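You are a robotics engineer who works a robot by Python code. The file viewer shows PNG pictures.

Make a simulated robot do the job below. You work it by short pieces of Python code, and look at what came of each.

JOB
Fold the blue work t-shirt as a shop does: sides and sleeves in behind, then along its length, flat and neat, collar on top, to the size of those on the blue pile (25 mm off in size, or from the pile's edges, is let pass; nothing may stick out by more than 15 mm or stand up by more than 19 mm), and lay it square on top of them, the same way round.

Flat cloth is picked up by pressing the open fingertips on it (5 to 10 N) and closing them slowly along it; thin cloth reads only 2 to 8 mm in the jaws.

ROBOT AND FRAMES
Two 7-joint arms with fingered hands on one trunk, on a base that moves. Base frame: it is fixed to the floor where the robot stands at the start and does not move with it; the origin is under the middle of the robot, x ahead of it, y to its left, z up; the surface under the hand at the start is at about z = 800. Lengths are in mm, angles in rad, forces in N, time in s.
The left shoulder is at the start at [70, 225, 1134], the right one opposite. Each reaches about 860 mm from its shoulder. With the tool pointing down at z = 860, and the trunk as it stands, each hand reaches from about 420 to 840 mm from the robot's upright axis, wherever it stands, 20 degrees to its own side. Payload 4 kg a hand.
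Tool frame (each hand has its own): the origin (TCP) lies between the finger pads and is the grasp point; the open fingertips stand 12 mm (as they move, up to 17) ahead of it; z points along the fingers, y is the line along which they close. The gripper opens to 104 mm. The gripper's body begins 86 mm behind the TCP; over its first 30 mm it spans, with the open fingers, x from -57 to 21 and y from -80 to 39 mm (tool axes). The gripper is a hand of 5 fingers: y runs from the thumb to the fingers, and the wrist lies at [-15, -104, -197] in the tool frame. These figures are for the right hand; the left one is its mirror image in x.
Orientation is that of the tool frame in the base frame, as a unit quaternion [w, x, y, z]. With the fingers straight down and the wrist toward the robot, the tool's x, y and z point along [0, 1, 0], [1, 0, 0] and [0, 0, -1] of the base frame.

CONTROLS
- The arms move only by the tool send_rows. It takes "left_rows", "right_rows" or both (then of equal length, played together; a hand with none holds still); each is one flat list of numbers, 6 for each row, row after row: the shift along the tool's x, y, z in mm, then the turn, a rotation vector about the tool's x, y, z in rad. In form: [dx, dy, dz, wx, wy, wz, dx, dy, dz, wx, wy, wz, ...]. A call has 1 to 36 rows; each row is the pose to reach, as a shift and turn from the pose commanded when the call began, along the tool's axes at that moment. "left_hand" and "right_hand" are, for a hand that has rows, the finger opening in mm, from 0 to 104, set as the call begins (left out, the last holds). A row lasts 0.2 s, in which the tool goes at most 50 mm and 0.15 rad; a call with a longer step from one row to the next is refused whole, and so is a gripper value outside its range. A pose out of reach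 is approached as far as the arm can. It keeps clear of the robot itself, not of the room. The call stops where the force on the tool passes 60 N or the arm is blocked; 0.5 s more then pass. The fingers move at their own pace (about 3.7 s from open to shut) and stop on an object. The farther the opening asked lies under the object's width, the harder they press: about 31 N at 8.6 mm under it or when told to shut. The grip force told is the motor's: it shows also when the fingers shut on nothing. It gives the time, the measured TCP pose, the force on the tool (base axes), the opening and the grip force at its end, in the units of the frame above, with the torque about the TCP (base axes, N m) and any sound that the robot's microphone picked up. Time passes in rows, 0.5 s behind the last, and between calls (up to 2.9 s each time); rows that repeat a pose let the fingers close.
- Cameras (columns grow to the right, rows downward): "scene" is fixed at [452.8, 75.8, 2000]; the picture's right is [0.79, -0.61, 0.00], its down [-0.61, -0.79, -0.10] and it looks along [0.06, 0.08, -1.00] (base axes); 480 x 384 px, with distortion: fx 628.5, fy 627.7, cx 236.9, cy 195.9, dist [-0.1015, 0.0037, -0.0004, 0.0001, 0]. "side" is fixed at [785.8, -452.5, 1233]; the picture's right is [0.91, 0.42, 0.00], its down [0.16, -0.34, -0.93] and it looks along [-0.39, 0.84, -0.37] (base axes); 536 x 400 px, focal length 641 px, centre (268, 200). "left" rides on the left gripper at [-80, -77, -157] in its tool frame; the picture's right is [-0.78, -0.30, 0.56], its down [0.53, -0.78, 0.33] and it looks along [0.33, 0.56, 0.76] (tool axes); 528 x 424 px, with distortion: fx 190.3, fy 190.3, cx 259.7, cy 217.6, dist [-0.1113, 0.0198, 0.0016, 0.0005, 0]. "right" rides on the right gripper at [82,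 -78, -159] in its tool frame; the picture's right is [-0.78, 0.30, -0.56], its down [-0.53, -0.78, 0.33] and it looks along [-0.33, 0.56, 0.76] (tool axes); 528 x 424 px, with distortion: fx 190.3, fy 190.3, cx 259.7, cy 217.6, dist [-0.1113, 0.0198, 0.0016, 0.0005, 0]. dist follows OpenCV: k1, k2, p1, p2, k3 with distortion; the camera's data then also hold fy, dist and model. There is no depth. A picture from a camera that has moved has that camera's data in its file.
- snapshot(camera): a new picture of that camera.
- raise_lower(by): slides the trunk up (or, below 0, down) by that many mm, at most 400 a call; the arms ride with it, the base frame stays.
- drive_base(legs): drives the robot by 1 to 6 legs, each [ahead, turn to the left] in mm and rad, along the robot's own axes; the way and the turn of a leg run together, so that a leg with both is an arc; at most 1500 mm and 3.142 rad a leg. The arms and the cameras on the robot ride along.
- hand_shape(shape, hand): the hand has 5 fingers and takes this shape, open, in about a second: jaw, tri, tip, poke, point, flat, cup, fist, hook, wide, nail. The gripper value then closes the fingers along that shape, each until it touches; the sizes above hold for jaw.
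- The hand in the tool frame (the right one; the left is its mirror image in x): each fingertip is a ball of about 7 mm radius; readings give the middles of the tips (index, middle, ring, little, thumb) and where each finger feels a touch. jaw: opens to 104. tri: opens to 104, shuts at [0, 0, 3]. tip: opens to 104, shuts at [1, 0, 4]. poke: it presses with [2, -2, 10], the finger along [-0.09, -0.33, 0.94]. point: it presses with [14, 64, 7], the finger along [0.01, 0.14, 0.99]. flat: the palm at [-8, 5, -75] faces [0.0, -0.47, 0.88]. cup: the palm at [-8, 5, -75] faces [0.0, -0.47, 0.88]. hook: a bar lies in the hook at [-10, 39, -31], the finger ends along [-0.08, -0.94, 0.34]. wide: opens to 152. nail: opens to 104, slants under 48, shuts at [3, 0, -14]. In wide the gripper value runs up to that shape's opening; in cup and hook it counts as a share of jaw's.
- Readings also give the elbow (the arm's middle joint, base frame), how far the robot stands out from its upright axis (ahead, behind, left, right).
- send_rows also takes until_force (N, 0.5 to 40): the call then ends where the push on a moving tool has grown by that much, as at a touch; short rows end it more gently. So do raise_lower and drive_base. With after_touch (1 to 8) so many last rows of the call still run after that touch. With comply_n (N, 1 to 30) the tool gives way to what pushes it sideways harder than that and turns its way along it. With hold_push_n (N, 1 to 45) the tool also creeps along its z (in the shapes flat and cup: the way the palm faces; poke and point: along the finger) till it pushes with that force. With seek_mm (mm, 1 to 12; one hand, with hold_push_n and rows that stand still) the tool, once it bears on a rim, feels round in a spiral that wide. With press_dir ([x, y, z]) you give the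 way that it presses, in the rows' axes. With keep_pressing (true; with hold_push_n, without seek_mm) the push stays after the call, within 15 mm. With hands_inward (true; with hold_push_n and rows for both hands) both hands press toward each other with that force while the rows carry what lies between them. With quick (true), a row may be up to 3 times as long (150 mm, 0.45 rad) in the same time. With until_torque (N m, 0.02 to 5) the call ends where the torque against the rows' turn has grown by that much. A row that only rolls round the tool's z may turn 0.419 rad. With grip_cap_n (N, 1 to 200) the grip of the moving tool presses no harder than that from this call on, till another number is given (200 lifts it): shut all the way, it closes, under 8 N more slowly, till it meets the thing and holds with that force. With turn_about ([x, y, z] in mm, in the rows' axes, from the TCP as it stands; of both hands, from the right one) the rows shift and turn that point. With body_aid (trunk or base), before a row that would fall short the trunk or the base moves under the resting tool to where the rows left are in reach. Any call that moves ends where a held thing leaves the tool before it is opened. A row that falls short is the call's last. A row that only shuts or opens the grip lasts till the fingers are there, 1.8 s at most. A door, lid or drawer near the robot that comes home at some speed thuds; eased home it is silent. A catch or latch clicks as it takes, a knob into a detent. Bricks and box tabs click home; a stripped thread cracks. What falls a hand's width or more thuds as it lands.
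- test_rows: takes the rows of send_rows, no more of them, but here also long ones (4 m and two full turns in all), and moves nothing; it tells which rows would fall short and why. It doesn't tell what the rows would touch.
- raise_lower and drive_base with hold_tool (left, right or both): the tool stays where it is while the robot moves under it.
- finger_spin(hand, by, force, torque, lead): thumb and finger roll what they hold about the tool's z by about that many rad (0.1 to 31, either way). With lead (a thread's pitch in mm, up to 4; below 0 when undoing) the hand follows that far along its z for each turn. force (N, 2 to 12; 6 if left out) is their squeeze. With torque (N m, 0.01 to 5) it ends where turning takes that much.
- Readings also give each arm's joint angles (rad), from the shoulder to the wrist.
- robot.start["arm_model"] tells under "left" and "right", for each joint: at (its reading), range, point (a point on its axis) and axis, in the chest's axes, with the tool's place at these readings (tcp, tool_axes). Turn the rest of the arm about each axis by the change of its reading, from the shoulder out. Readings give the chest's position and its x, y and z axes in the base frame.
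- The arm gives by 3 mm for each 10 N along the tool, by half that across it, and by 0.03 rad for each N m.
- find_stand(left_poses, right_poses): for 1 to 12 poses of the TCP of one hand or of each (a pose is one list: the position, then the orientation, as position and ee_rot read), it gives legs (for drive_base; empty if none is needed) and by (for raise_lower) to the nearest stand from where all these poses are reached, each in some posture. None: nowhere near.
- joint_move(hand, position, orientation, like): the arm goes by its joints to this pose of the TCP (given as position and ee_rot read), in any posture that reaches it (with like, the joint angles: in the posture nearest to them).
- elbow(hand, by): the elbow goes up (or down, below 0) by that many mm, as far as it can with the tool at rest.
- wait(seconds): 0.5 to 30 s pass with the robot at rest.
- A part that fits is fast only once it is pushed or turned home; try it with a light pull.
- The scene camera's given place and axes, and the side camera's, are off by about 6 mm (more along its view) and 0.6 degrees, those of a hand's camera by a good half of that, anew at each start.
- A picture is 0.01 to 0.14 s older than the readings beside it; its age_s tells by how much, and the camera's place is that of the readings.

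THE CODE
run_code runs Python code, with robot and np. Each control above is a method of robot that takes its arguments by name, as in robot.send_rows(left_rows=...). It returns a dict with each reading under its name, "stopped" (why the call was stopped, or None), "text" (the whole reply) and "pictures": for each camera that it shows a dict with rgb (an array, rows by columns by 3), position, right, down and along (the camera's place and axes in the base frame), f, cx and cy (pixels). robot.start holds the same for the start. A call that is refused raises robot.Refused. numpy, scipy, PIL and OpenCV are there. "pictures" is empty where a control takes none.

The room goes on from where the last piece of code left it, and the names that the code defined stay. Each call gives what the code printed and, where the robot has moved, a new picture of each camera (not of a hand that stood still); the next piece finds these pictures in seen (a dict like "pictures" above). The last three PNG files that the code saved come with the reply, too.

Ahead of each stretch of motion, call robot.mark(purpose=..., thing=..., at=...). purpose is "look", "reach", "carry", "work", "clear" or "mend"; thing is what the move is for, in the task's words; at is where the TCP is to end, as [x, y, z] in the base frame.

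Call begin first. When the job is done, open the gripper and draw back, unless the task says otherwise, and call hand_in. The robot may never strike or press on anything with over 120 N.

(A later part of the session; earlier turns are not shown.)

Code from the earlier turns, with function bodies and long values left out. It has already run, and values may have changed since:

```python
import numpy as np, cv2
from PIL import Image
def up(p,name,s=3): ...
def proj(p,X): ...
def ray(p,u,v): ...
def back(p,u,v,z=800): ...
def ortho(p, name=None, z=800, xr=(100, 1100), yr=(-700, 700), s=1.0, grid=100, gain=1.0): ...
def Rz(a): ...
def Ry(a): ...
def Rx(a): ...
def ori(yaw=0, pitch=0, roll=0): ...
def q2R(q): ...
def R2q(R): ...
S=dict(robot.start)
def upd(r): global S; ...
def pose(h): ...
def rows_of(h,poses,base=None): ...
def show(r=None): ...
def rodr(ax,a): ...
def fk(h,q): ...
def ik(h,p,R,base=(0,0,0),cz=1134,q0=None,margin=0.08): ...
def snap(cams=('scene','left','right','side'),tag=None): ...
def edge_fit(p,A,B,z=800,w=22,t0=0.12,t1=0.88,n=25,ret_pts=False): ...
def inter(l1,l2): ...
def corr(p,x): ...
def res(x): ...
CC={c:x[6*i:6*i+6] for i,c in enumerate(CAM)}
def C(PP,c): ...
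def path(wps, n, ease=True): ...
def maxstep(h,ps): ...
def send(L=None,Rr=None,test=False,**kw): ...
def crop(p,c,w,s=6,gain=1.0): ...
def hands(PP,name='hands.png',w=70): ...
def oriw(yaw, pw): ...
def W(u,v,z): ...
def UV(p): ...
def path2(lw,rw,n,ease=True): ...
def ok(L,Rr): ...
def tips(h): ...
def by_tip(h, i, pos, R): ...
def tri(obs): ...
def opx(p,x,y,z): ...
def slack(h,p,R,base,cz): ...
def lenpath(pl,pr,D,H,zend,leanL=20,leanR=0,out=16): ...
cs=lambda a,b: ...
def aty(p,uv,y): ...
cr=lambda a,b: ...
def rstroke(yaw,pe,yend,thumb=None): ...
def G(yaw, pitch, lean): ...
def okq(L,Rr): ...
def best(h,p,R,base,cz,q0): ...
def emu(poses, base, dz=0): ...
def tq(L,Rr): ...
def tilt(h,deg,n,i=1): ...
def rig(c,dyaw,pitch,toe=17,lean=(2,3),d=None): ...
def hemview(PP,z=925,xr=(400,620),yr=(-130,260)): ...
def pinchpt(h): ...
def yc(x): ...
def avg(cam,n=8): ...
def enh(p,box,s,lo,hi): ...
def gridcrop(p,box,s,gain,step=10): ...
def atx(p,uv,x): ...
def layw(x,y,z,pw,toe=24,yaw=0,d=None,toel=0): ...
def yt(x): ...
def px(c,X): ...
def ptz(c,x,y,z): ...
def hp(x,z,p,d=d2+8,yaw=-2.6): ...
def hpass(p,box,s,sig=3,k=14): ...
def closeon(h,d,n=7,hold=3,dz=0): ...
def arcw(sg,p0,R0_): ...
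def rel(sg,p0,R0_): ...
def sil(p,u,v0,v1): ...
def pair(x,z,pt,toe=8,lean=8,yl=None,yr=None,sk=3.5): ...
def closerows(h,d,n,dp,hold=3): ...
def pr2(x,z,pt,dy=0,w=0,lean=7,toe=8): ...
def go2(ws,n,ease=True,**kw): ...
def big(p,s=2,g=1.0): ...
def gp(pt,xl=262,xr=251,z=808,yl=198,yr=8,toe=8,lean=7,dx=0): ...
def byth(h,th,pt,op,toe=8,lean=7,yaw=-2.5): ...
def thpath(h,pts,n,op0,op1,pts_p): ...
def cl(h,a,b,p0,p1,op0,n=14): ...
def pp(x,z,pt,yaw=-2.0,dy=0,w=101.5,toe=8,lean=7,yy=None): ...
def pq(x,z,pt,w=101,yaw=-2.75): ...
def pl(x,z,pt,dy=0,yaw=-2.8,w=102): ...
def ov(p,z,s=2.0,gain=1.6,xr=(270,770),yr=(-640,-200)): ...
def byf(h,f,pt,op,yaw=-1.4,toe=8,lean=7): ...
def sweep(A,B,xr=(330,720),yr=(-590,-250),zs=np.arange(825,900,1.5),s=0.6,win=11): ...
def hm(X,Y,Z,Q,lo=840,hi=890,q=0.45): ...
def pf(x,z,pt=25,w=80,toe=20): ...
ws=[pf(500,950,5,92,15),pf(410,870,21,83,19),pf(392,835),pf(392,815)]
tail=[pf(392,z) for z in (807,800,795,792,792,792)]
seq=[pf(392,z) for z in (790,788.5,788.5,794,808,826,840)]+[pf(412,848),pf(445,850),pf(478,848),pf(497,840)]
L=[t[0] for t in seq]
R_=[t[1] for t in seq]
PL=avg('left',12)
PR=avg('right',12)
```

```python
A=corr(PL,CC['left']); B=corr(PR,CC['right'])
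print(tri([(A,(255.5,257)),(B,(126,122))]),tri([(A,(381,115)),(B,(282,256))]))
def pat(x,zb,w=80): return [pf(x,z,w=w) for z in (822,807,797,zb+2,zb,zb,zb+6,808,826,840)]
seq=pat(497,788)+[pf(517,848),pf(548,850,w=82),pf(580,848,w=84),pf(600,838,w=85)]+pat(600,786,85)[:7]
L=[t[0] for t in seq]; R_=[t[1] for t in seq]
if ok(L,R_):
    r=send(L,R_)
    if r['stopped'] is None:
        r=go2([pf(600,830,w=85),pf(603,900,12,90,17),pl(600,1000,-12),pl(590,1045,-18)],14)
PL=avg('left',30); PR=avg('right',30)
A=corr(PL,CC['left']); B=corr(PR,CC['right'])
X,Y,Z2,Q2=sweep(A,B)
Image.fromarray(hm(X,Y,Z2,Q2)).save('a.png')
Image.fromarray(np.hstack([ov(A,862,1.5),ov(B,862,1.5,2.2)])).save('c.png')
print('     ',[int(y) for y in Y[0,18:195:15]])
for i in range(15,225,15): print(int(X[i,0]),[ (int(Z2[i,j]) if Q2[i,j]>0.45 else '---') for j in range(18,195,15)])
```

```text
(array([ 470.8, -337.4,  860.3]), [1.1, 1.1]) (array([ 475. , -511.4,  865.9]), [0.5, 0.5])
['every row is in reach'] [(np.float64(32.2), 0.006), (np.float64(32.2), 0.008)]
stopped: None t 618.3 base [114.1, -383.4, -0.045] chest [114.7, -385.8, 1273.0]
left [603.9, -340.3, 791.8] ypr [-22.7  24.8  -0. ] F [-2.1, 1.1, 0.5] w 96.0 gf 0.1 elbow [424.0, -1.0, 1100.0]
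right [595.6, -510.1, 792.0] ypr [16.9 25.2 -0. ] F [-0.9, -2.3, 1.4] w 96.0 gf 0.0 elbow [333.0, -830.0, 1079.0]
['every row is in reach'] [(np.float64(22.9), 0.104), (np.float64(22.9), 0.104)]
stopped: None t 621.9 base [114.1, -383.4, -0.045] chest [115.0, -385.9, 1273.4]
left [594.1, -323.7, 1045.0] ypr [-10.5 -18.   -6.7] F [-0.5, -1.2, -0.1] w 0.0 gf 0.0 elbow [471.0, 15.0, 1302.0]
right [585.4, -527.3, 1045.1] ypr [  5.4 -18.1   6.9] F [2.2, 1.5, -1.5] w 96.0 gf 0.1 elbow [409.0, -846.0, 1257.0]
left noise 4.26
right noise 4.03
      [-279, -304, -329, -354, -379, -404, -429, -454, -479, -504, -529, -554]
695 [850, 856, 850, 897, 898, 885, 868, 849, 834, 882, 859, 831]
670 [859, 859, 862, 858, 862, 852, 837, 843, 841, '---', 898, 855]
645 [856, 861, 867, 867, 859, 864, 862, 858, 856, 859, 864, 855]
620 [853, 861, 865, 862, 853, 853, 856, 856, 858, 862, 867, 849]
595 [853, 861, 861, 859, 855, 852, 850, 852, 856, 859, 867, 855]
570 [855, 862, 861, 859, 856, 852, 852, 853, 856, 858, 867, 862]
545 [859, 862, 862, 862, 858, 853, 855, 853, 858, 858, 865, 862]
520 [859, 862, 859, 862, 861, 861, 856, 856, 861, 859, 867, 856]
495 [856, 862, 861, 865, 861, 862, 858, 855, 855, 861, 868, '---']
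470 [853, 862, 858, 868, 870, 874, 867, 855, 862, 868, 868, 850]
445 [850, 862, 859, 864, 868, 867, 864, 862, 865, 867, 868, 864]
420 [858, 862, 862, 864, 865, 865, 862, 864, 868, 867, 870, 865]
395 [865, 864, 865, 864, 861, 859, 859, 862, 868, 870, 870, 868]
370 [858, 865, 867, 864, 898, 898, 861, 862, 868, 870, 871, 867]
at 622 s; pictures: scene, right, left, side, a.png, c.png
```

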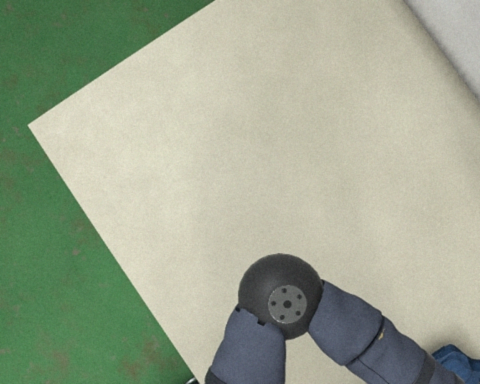

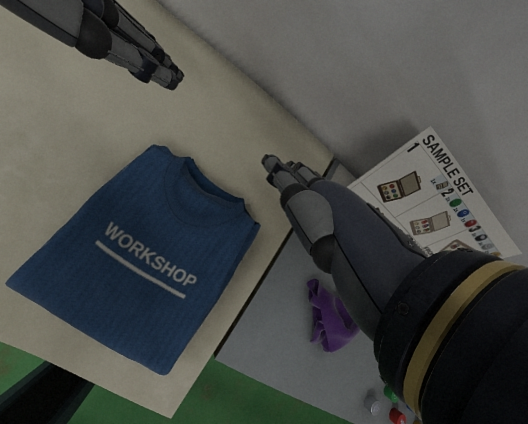

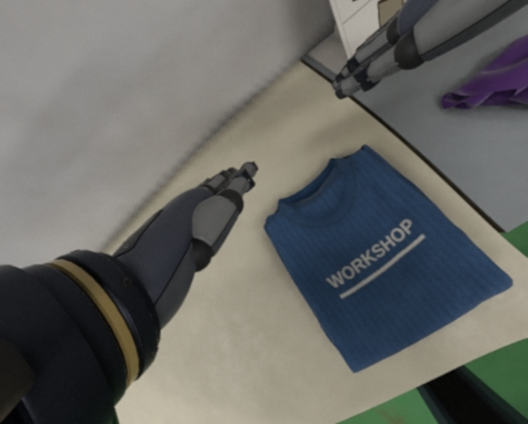

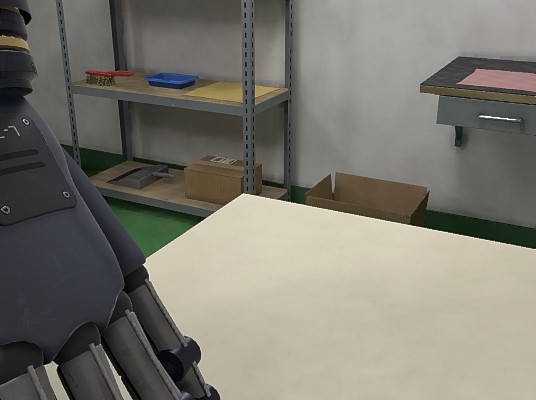

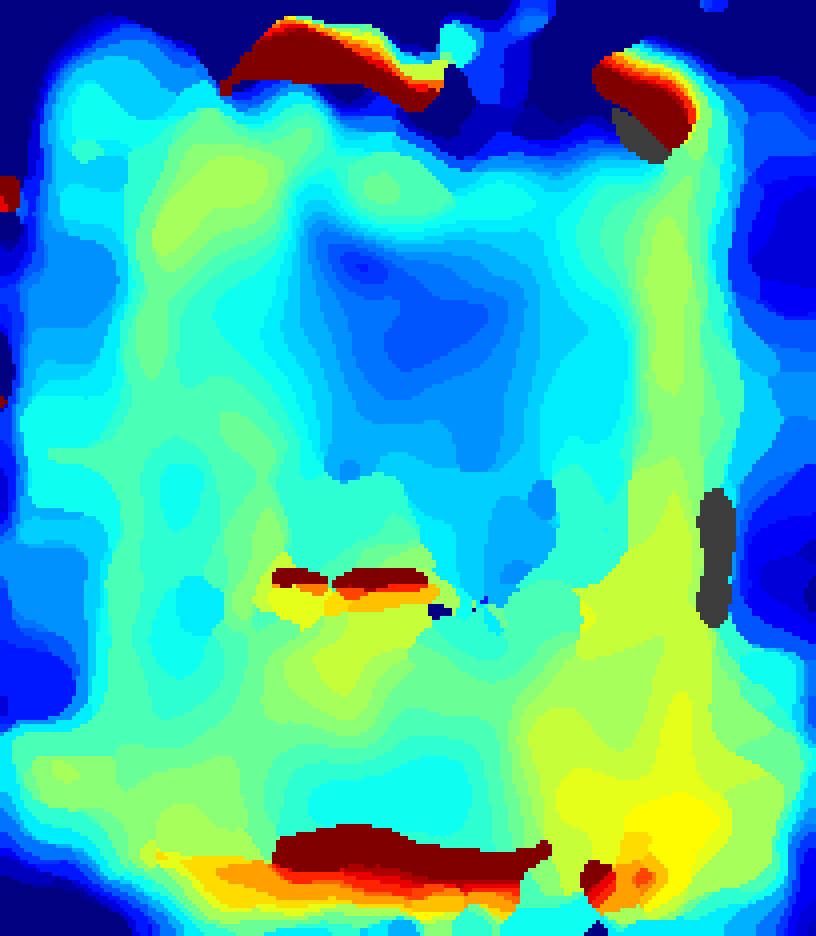

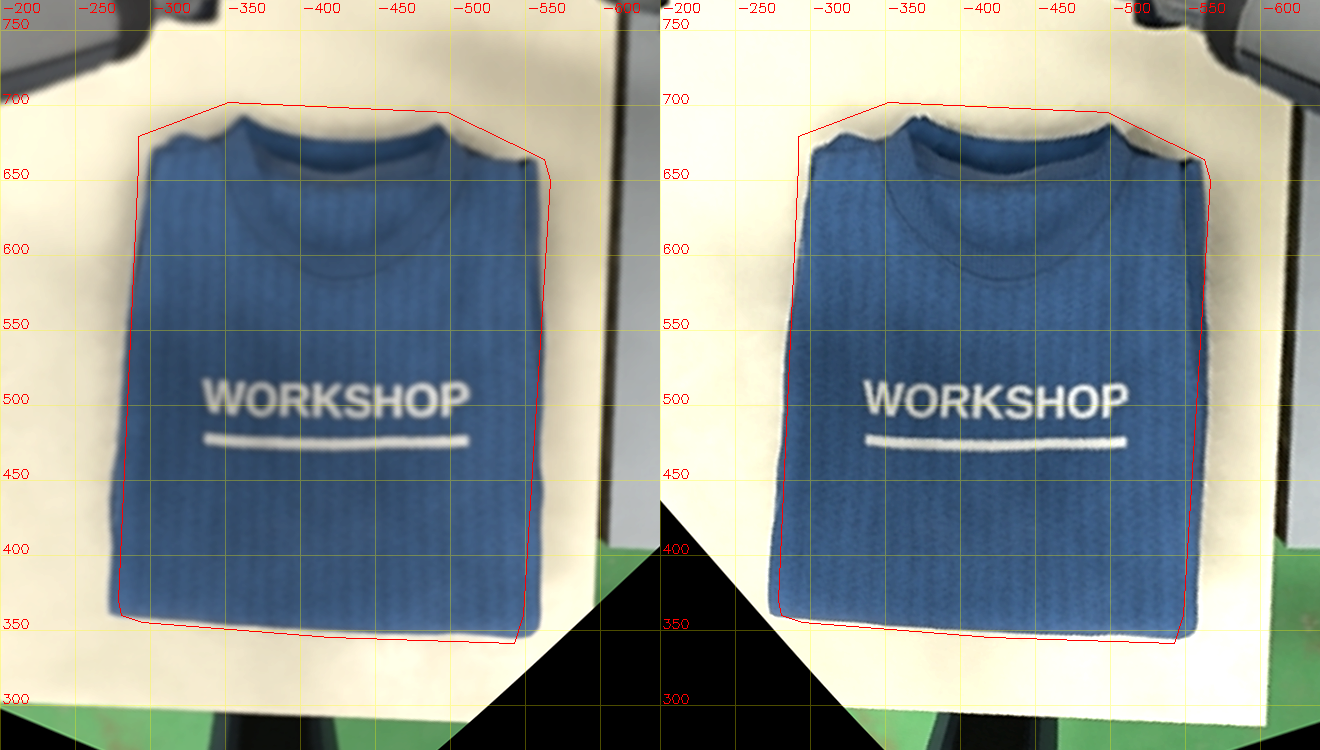

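```python
A0,B0=A,B
r=upd(robot.wait(seconds=25))
PL=avg('left',30); PR=avg('right',30)
A=corr(PL,CC['left']); B=corr(PR,CC['right'])
def edges(p,z):
    s=2; im=ortho(p,None,z=z,xr=(320,730),yr=(-600,-240),s=s,grid=0).astype(float)
    m=(im[...,2]-im[...,0])/(im.sum(2)+1)>0.09
    out={}
    for x in (365,400,450,500,550,600,650):
        c=np.where(m[int((730-x)*s)])[0]; out[x]=(-240-c[0]/s,-240-c[-1]/s,(c[-1]-c[0])/s)
    o2={}
    for y in (-300,-362,-420,-492,-540):
        c=np.where(m[:,int((-240-y)*s)])[0]; o2[y]=(730-c[-1]/s,730-c[0]/s)
    return out,o2
for n,p in (('L before',A0),('L after',A),('R before',B0),('R after',B)):
    e=edges(p,858); print(n,{k:tuple(float(a) for a in v) for k,v in e[0].items()}); print('   ',{k:tuple(float(a) for a in v) for k,v in e[1].items()})
X,Y,Z3,Q3=sweep(A,B)
m=(X>375)&(X<650)&(Y<-300)&(Y>-545)&(Q3>0.5)&(abs(X-475)>18)
print('height before',np.percentile(Z2[m],[1,50,95,99]),'after',np.percentile(Z3[m],[1,50,95,99]))
Image.fromarray(gridcrop(PL,(250,130,528,390),4,1.8)).save('a.png')
Image.fromarray(gridcrop(PR,(0,130,278,390),4,2.6)).save('b.png')
```

```text
left noise 5.05
right noise 4.87
L before {365: (-273.0, -560.5, 287.5), 400: (-274.5, -561.5, 287.0), 450: (-275.0, -561.5, 286.5), 500: (-281.0, -562.0, 281.0), 550: (-285.0, -563.0, 278.0), 600: (-291.0, -559.5, 268.5), 650: (-298.5, -558.5, 260.0)}
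    {-300: (357.5, 664.0), -362: (352.5, 692.0), -420: (349.0, 677.5), -492: (346.5, 686.5), -540: (344.0, 663.0)}
L after {365: (-272.5, -560.5, 288.0), 400: (-274.5, -561.5, 287.0), 450: (-275.5, -561.5, 286.0), 500: (-281.0, -562.0, 281.0), 550: (-285.0, -563.0, 278.0), 600: (-291.0, -559.5, 268.5), 650: (-298.5, -558.5, 260.0)}
    {-300: (357.0, 664.5), -362: (352.0, 691.5), -420: (348.5, 677.0), -492: (346.0, 686.0), -540: (344.0, 663.0)}
R before {365: (-271.0, -558.0, 287.0), 400: (-272.0, -559.0, 287.0), 450: (-276.5, -562.0, 285.5), 500: (-281.0, -565.0, 284.0), 550: (-284.0, -565.0, 281.0), 600: (-291.0, -563.0, 272.0), 650: (-298.0, -561.5, 263.5)}
    {-300: (356.0, 667.5), -362: (351.5, 688.5), -420: (348.0, 678.5), -492: (345.0, 684.0), -540: (343.0, 664.5)}
R after {365: (-271.0, -558.5, 287.5), 400: (-272.0, -559.5, 287.5), 450: (-277.0, -562.0, 285.0), 500: (-281.5, -565.5, 284.0), 550: (-284.5, -565.0, 280.5), 600: (-291.5, -563.0, 271.5), 650: (-298.5, -561.5, 263.0)}
    {-300: (356.0, 667.5), -362: (351.5, 688.5), -420: (348.0, 678.0), -492: (345.5, 684.0), -540: (343.0, 664.5)}
height before [850.5 861.  868.5 870. ] after [850.5 861.  868.5 870. ]
at 647 s; pictures: scene, side, a.png, b.png
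```

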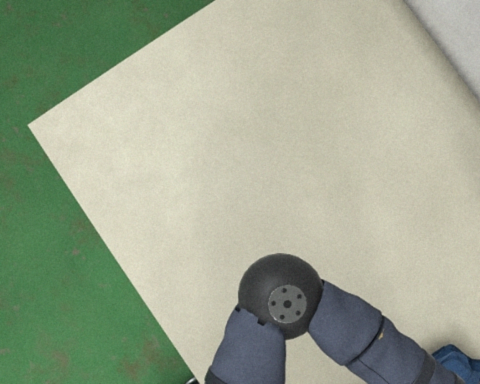

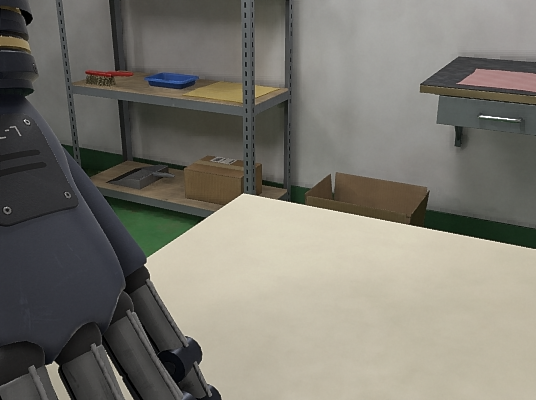

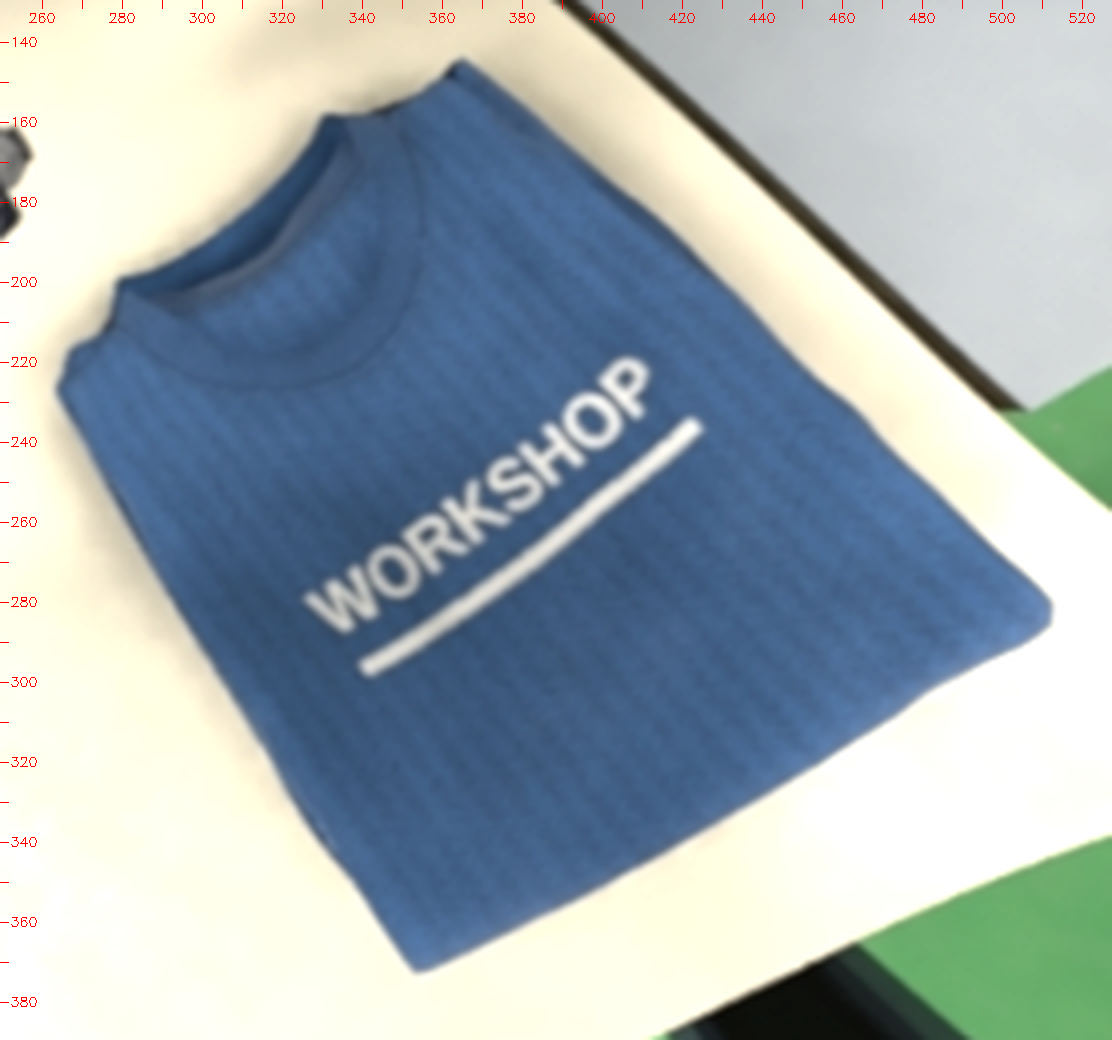

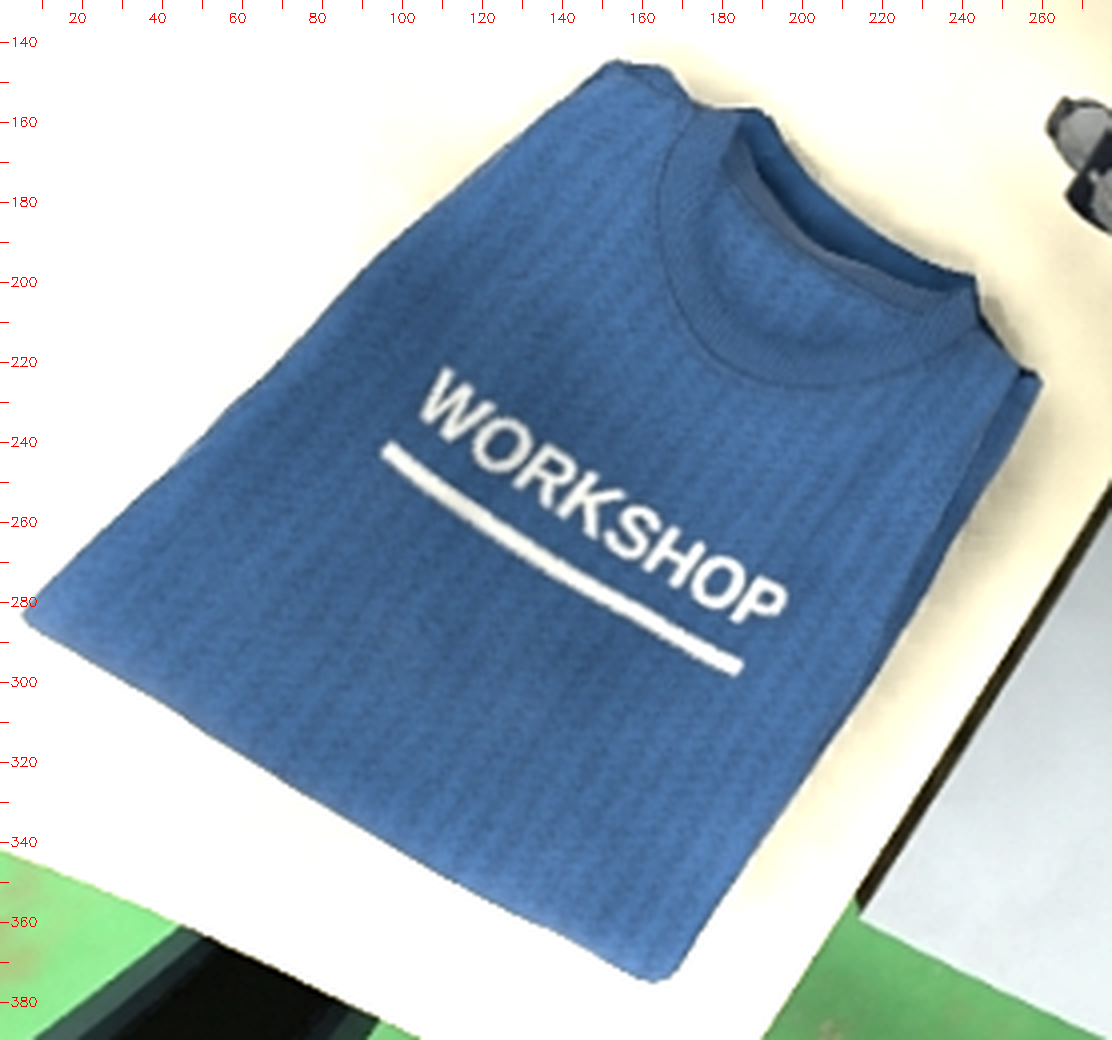

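```python
robot.mark(purpose='clear',thing='folded t-shirt on the blue pile',at=[535,-300,1100])
for h in('left','right'):
    r=upd(robot.hand_shape(shape='jaw',hand=h))
r=go2([pl(535,1100,-15,w=122)],7,left_hand=104,right_hand=104)
PL=avg('left',10); PR=avg('right',10)
A=corr(PL,CC['left']); B=corr(PR,CC['right'])
Image.fromarray(np.hstack([ov(A,858,1.5),ov(B,858,1.5,2.2)])).save('c.png')
```

```text
['every row is in reach'] [(np.float64(14.3), 0.009), (np.float64(14.3), 0.009)]
stopped: None t 651.0 base [114.1, -383.4, -0.045] chest [114.7, -385.7, 1273.4]
left [540.7, -299.7, 1100.3] ypr [-11.  -15.1  -7.5] F [-2.5, 1.2, -0.4] w 96.6 gf 0.0 elbow [438.0, 54.0, 1324.0]
right [528.8, -544.5, 1099.8] ypr [  5.2 -15.3   7.1] F [-0.3, -0.2, -1.0] w 103.5 gf 0.1 elbow [375.0, -877.0, 1279.0]
left noise 5.29
right noise 2.76
at 656 s; pictures: scene, right, left, side, c.png
```

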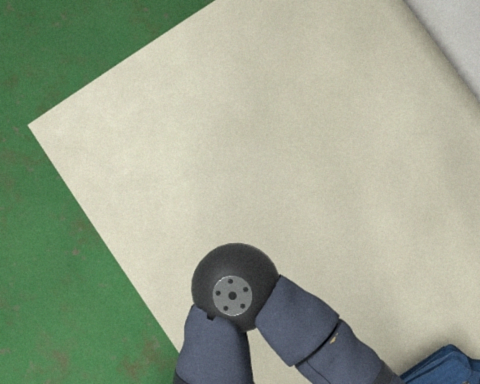

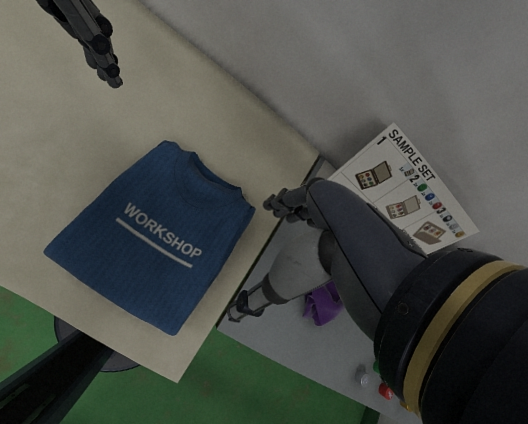

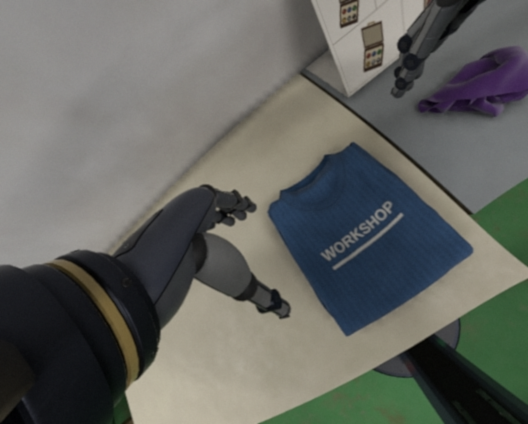

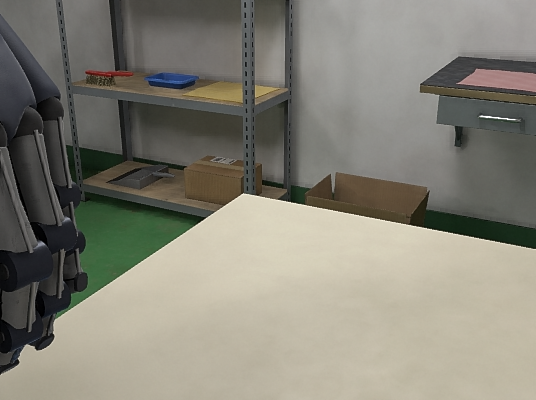

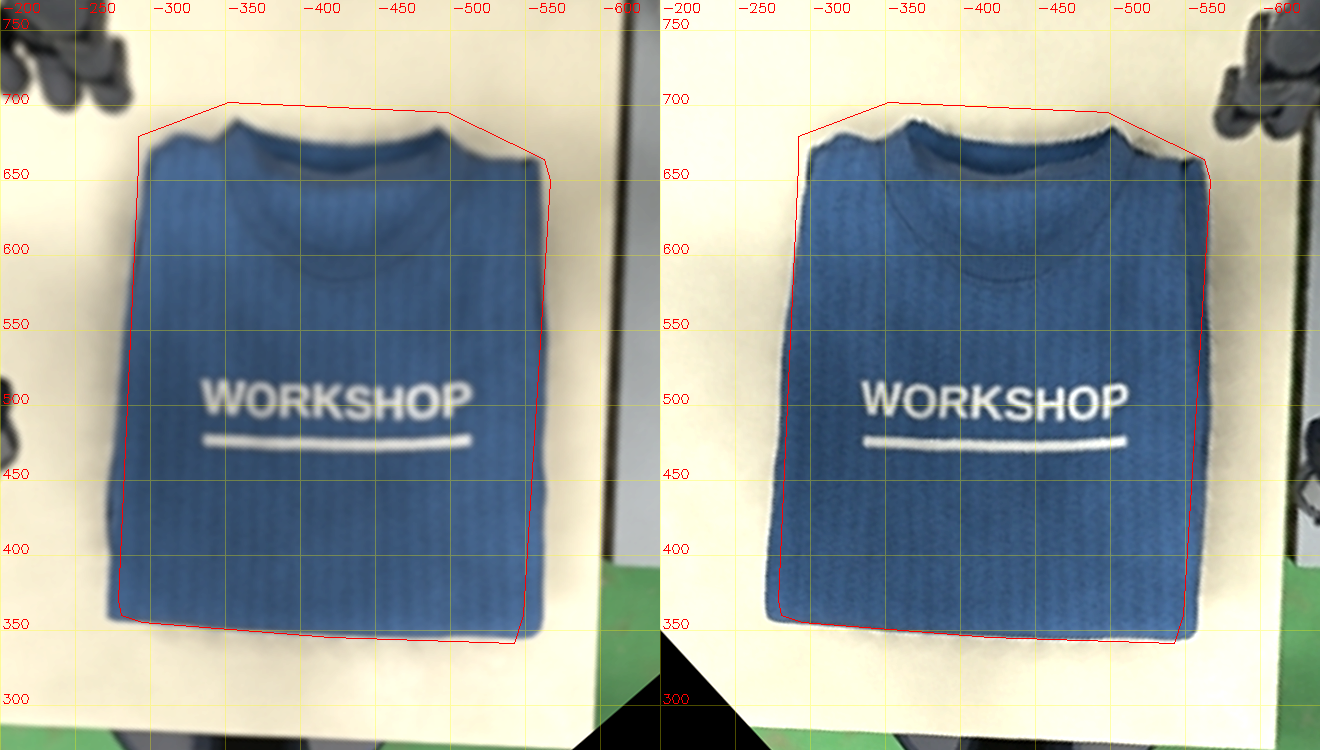

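Request:
hand_in()

```text
Handed in.
```

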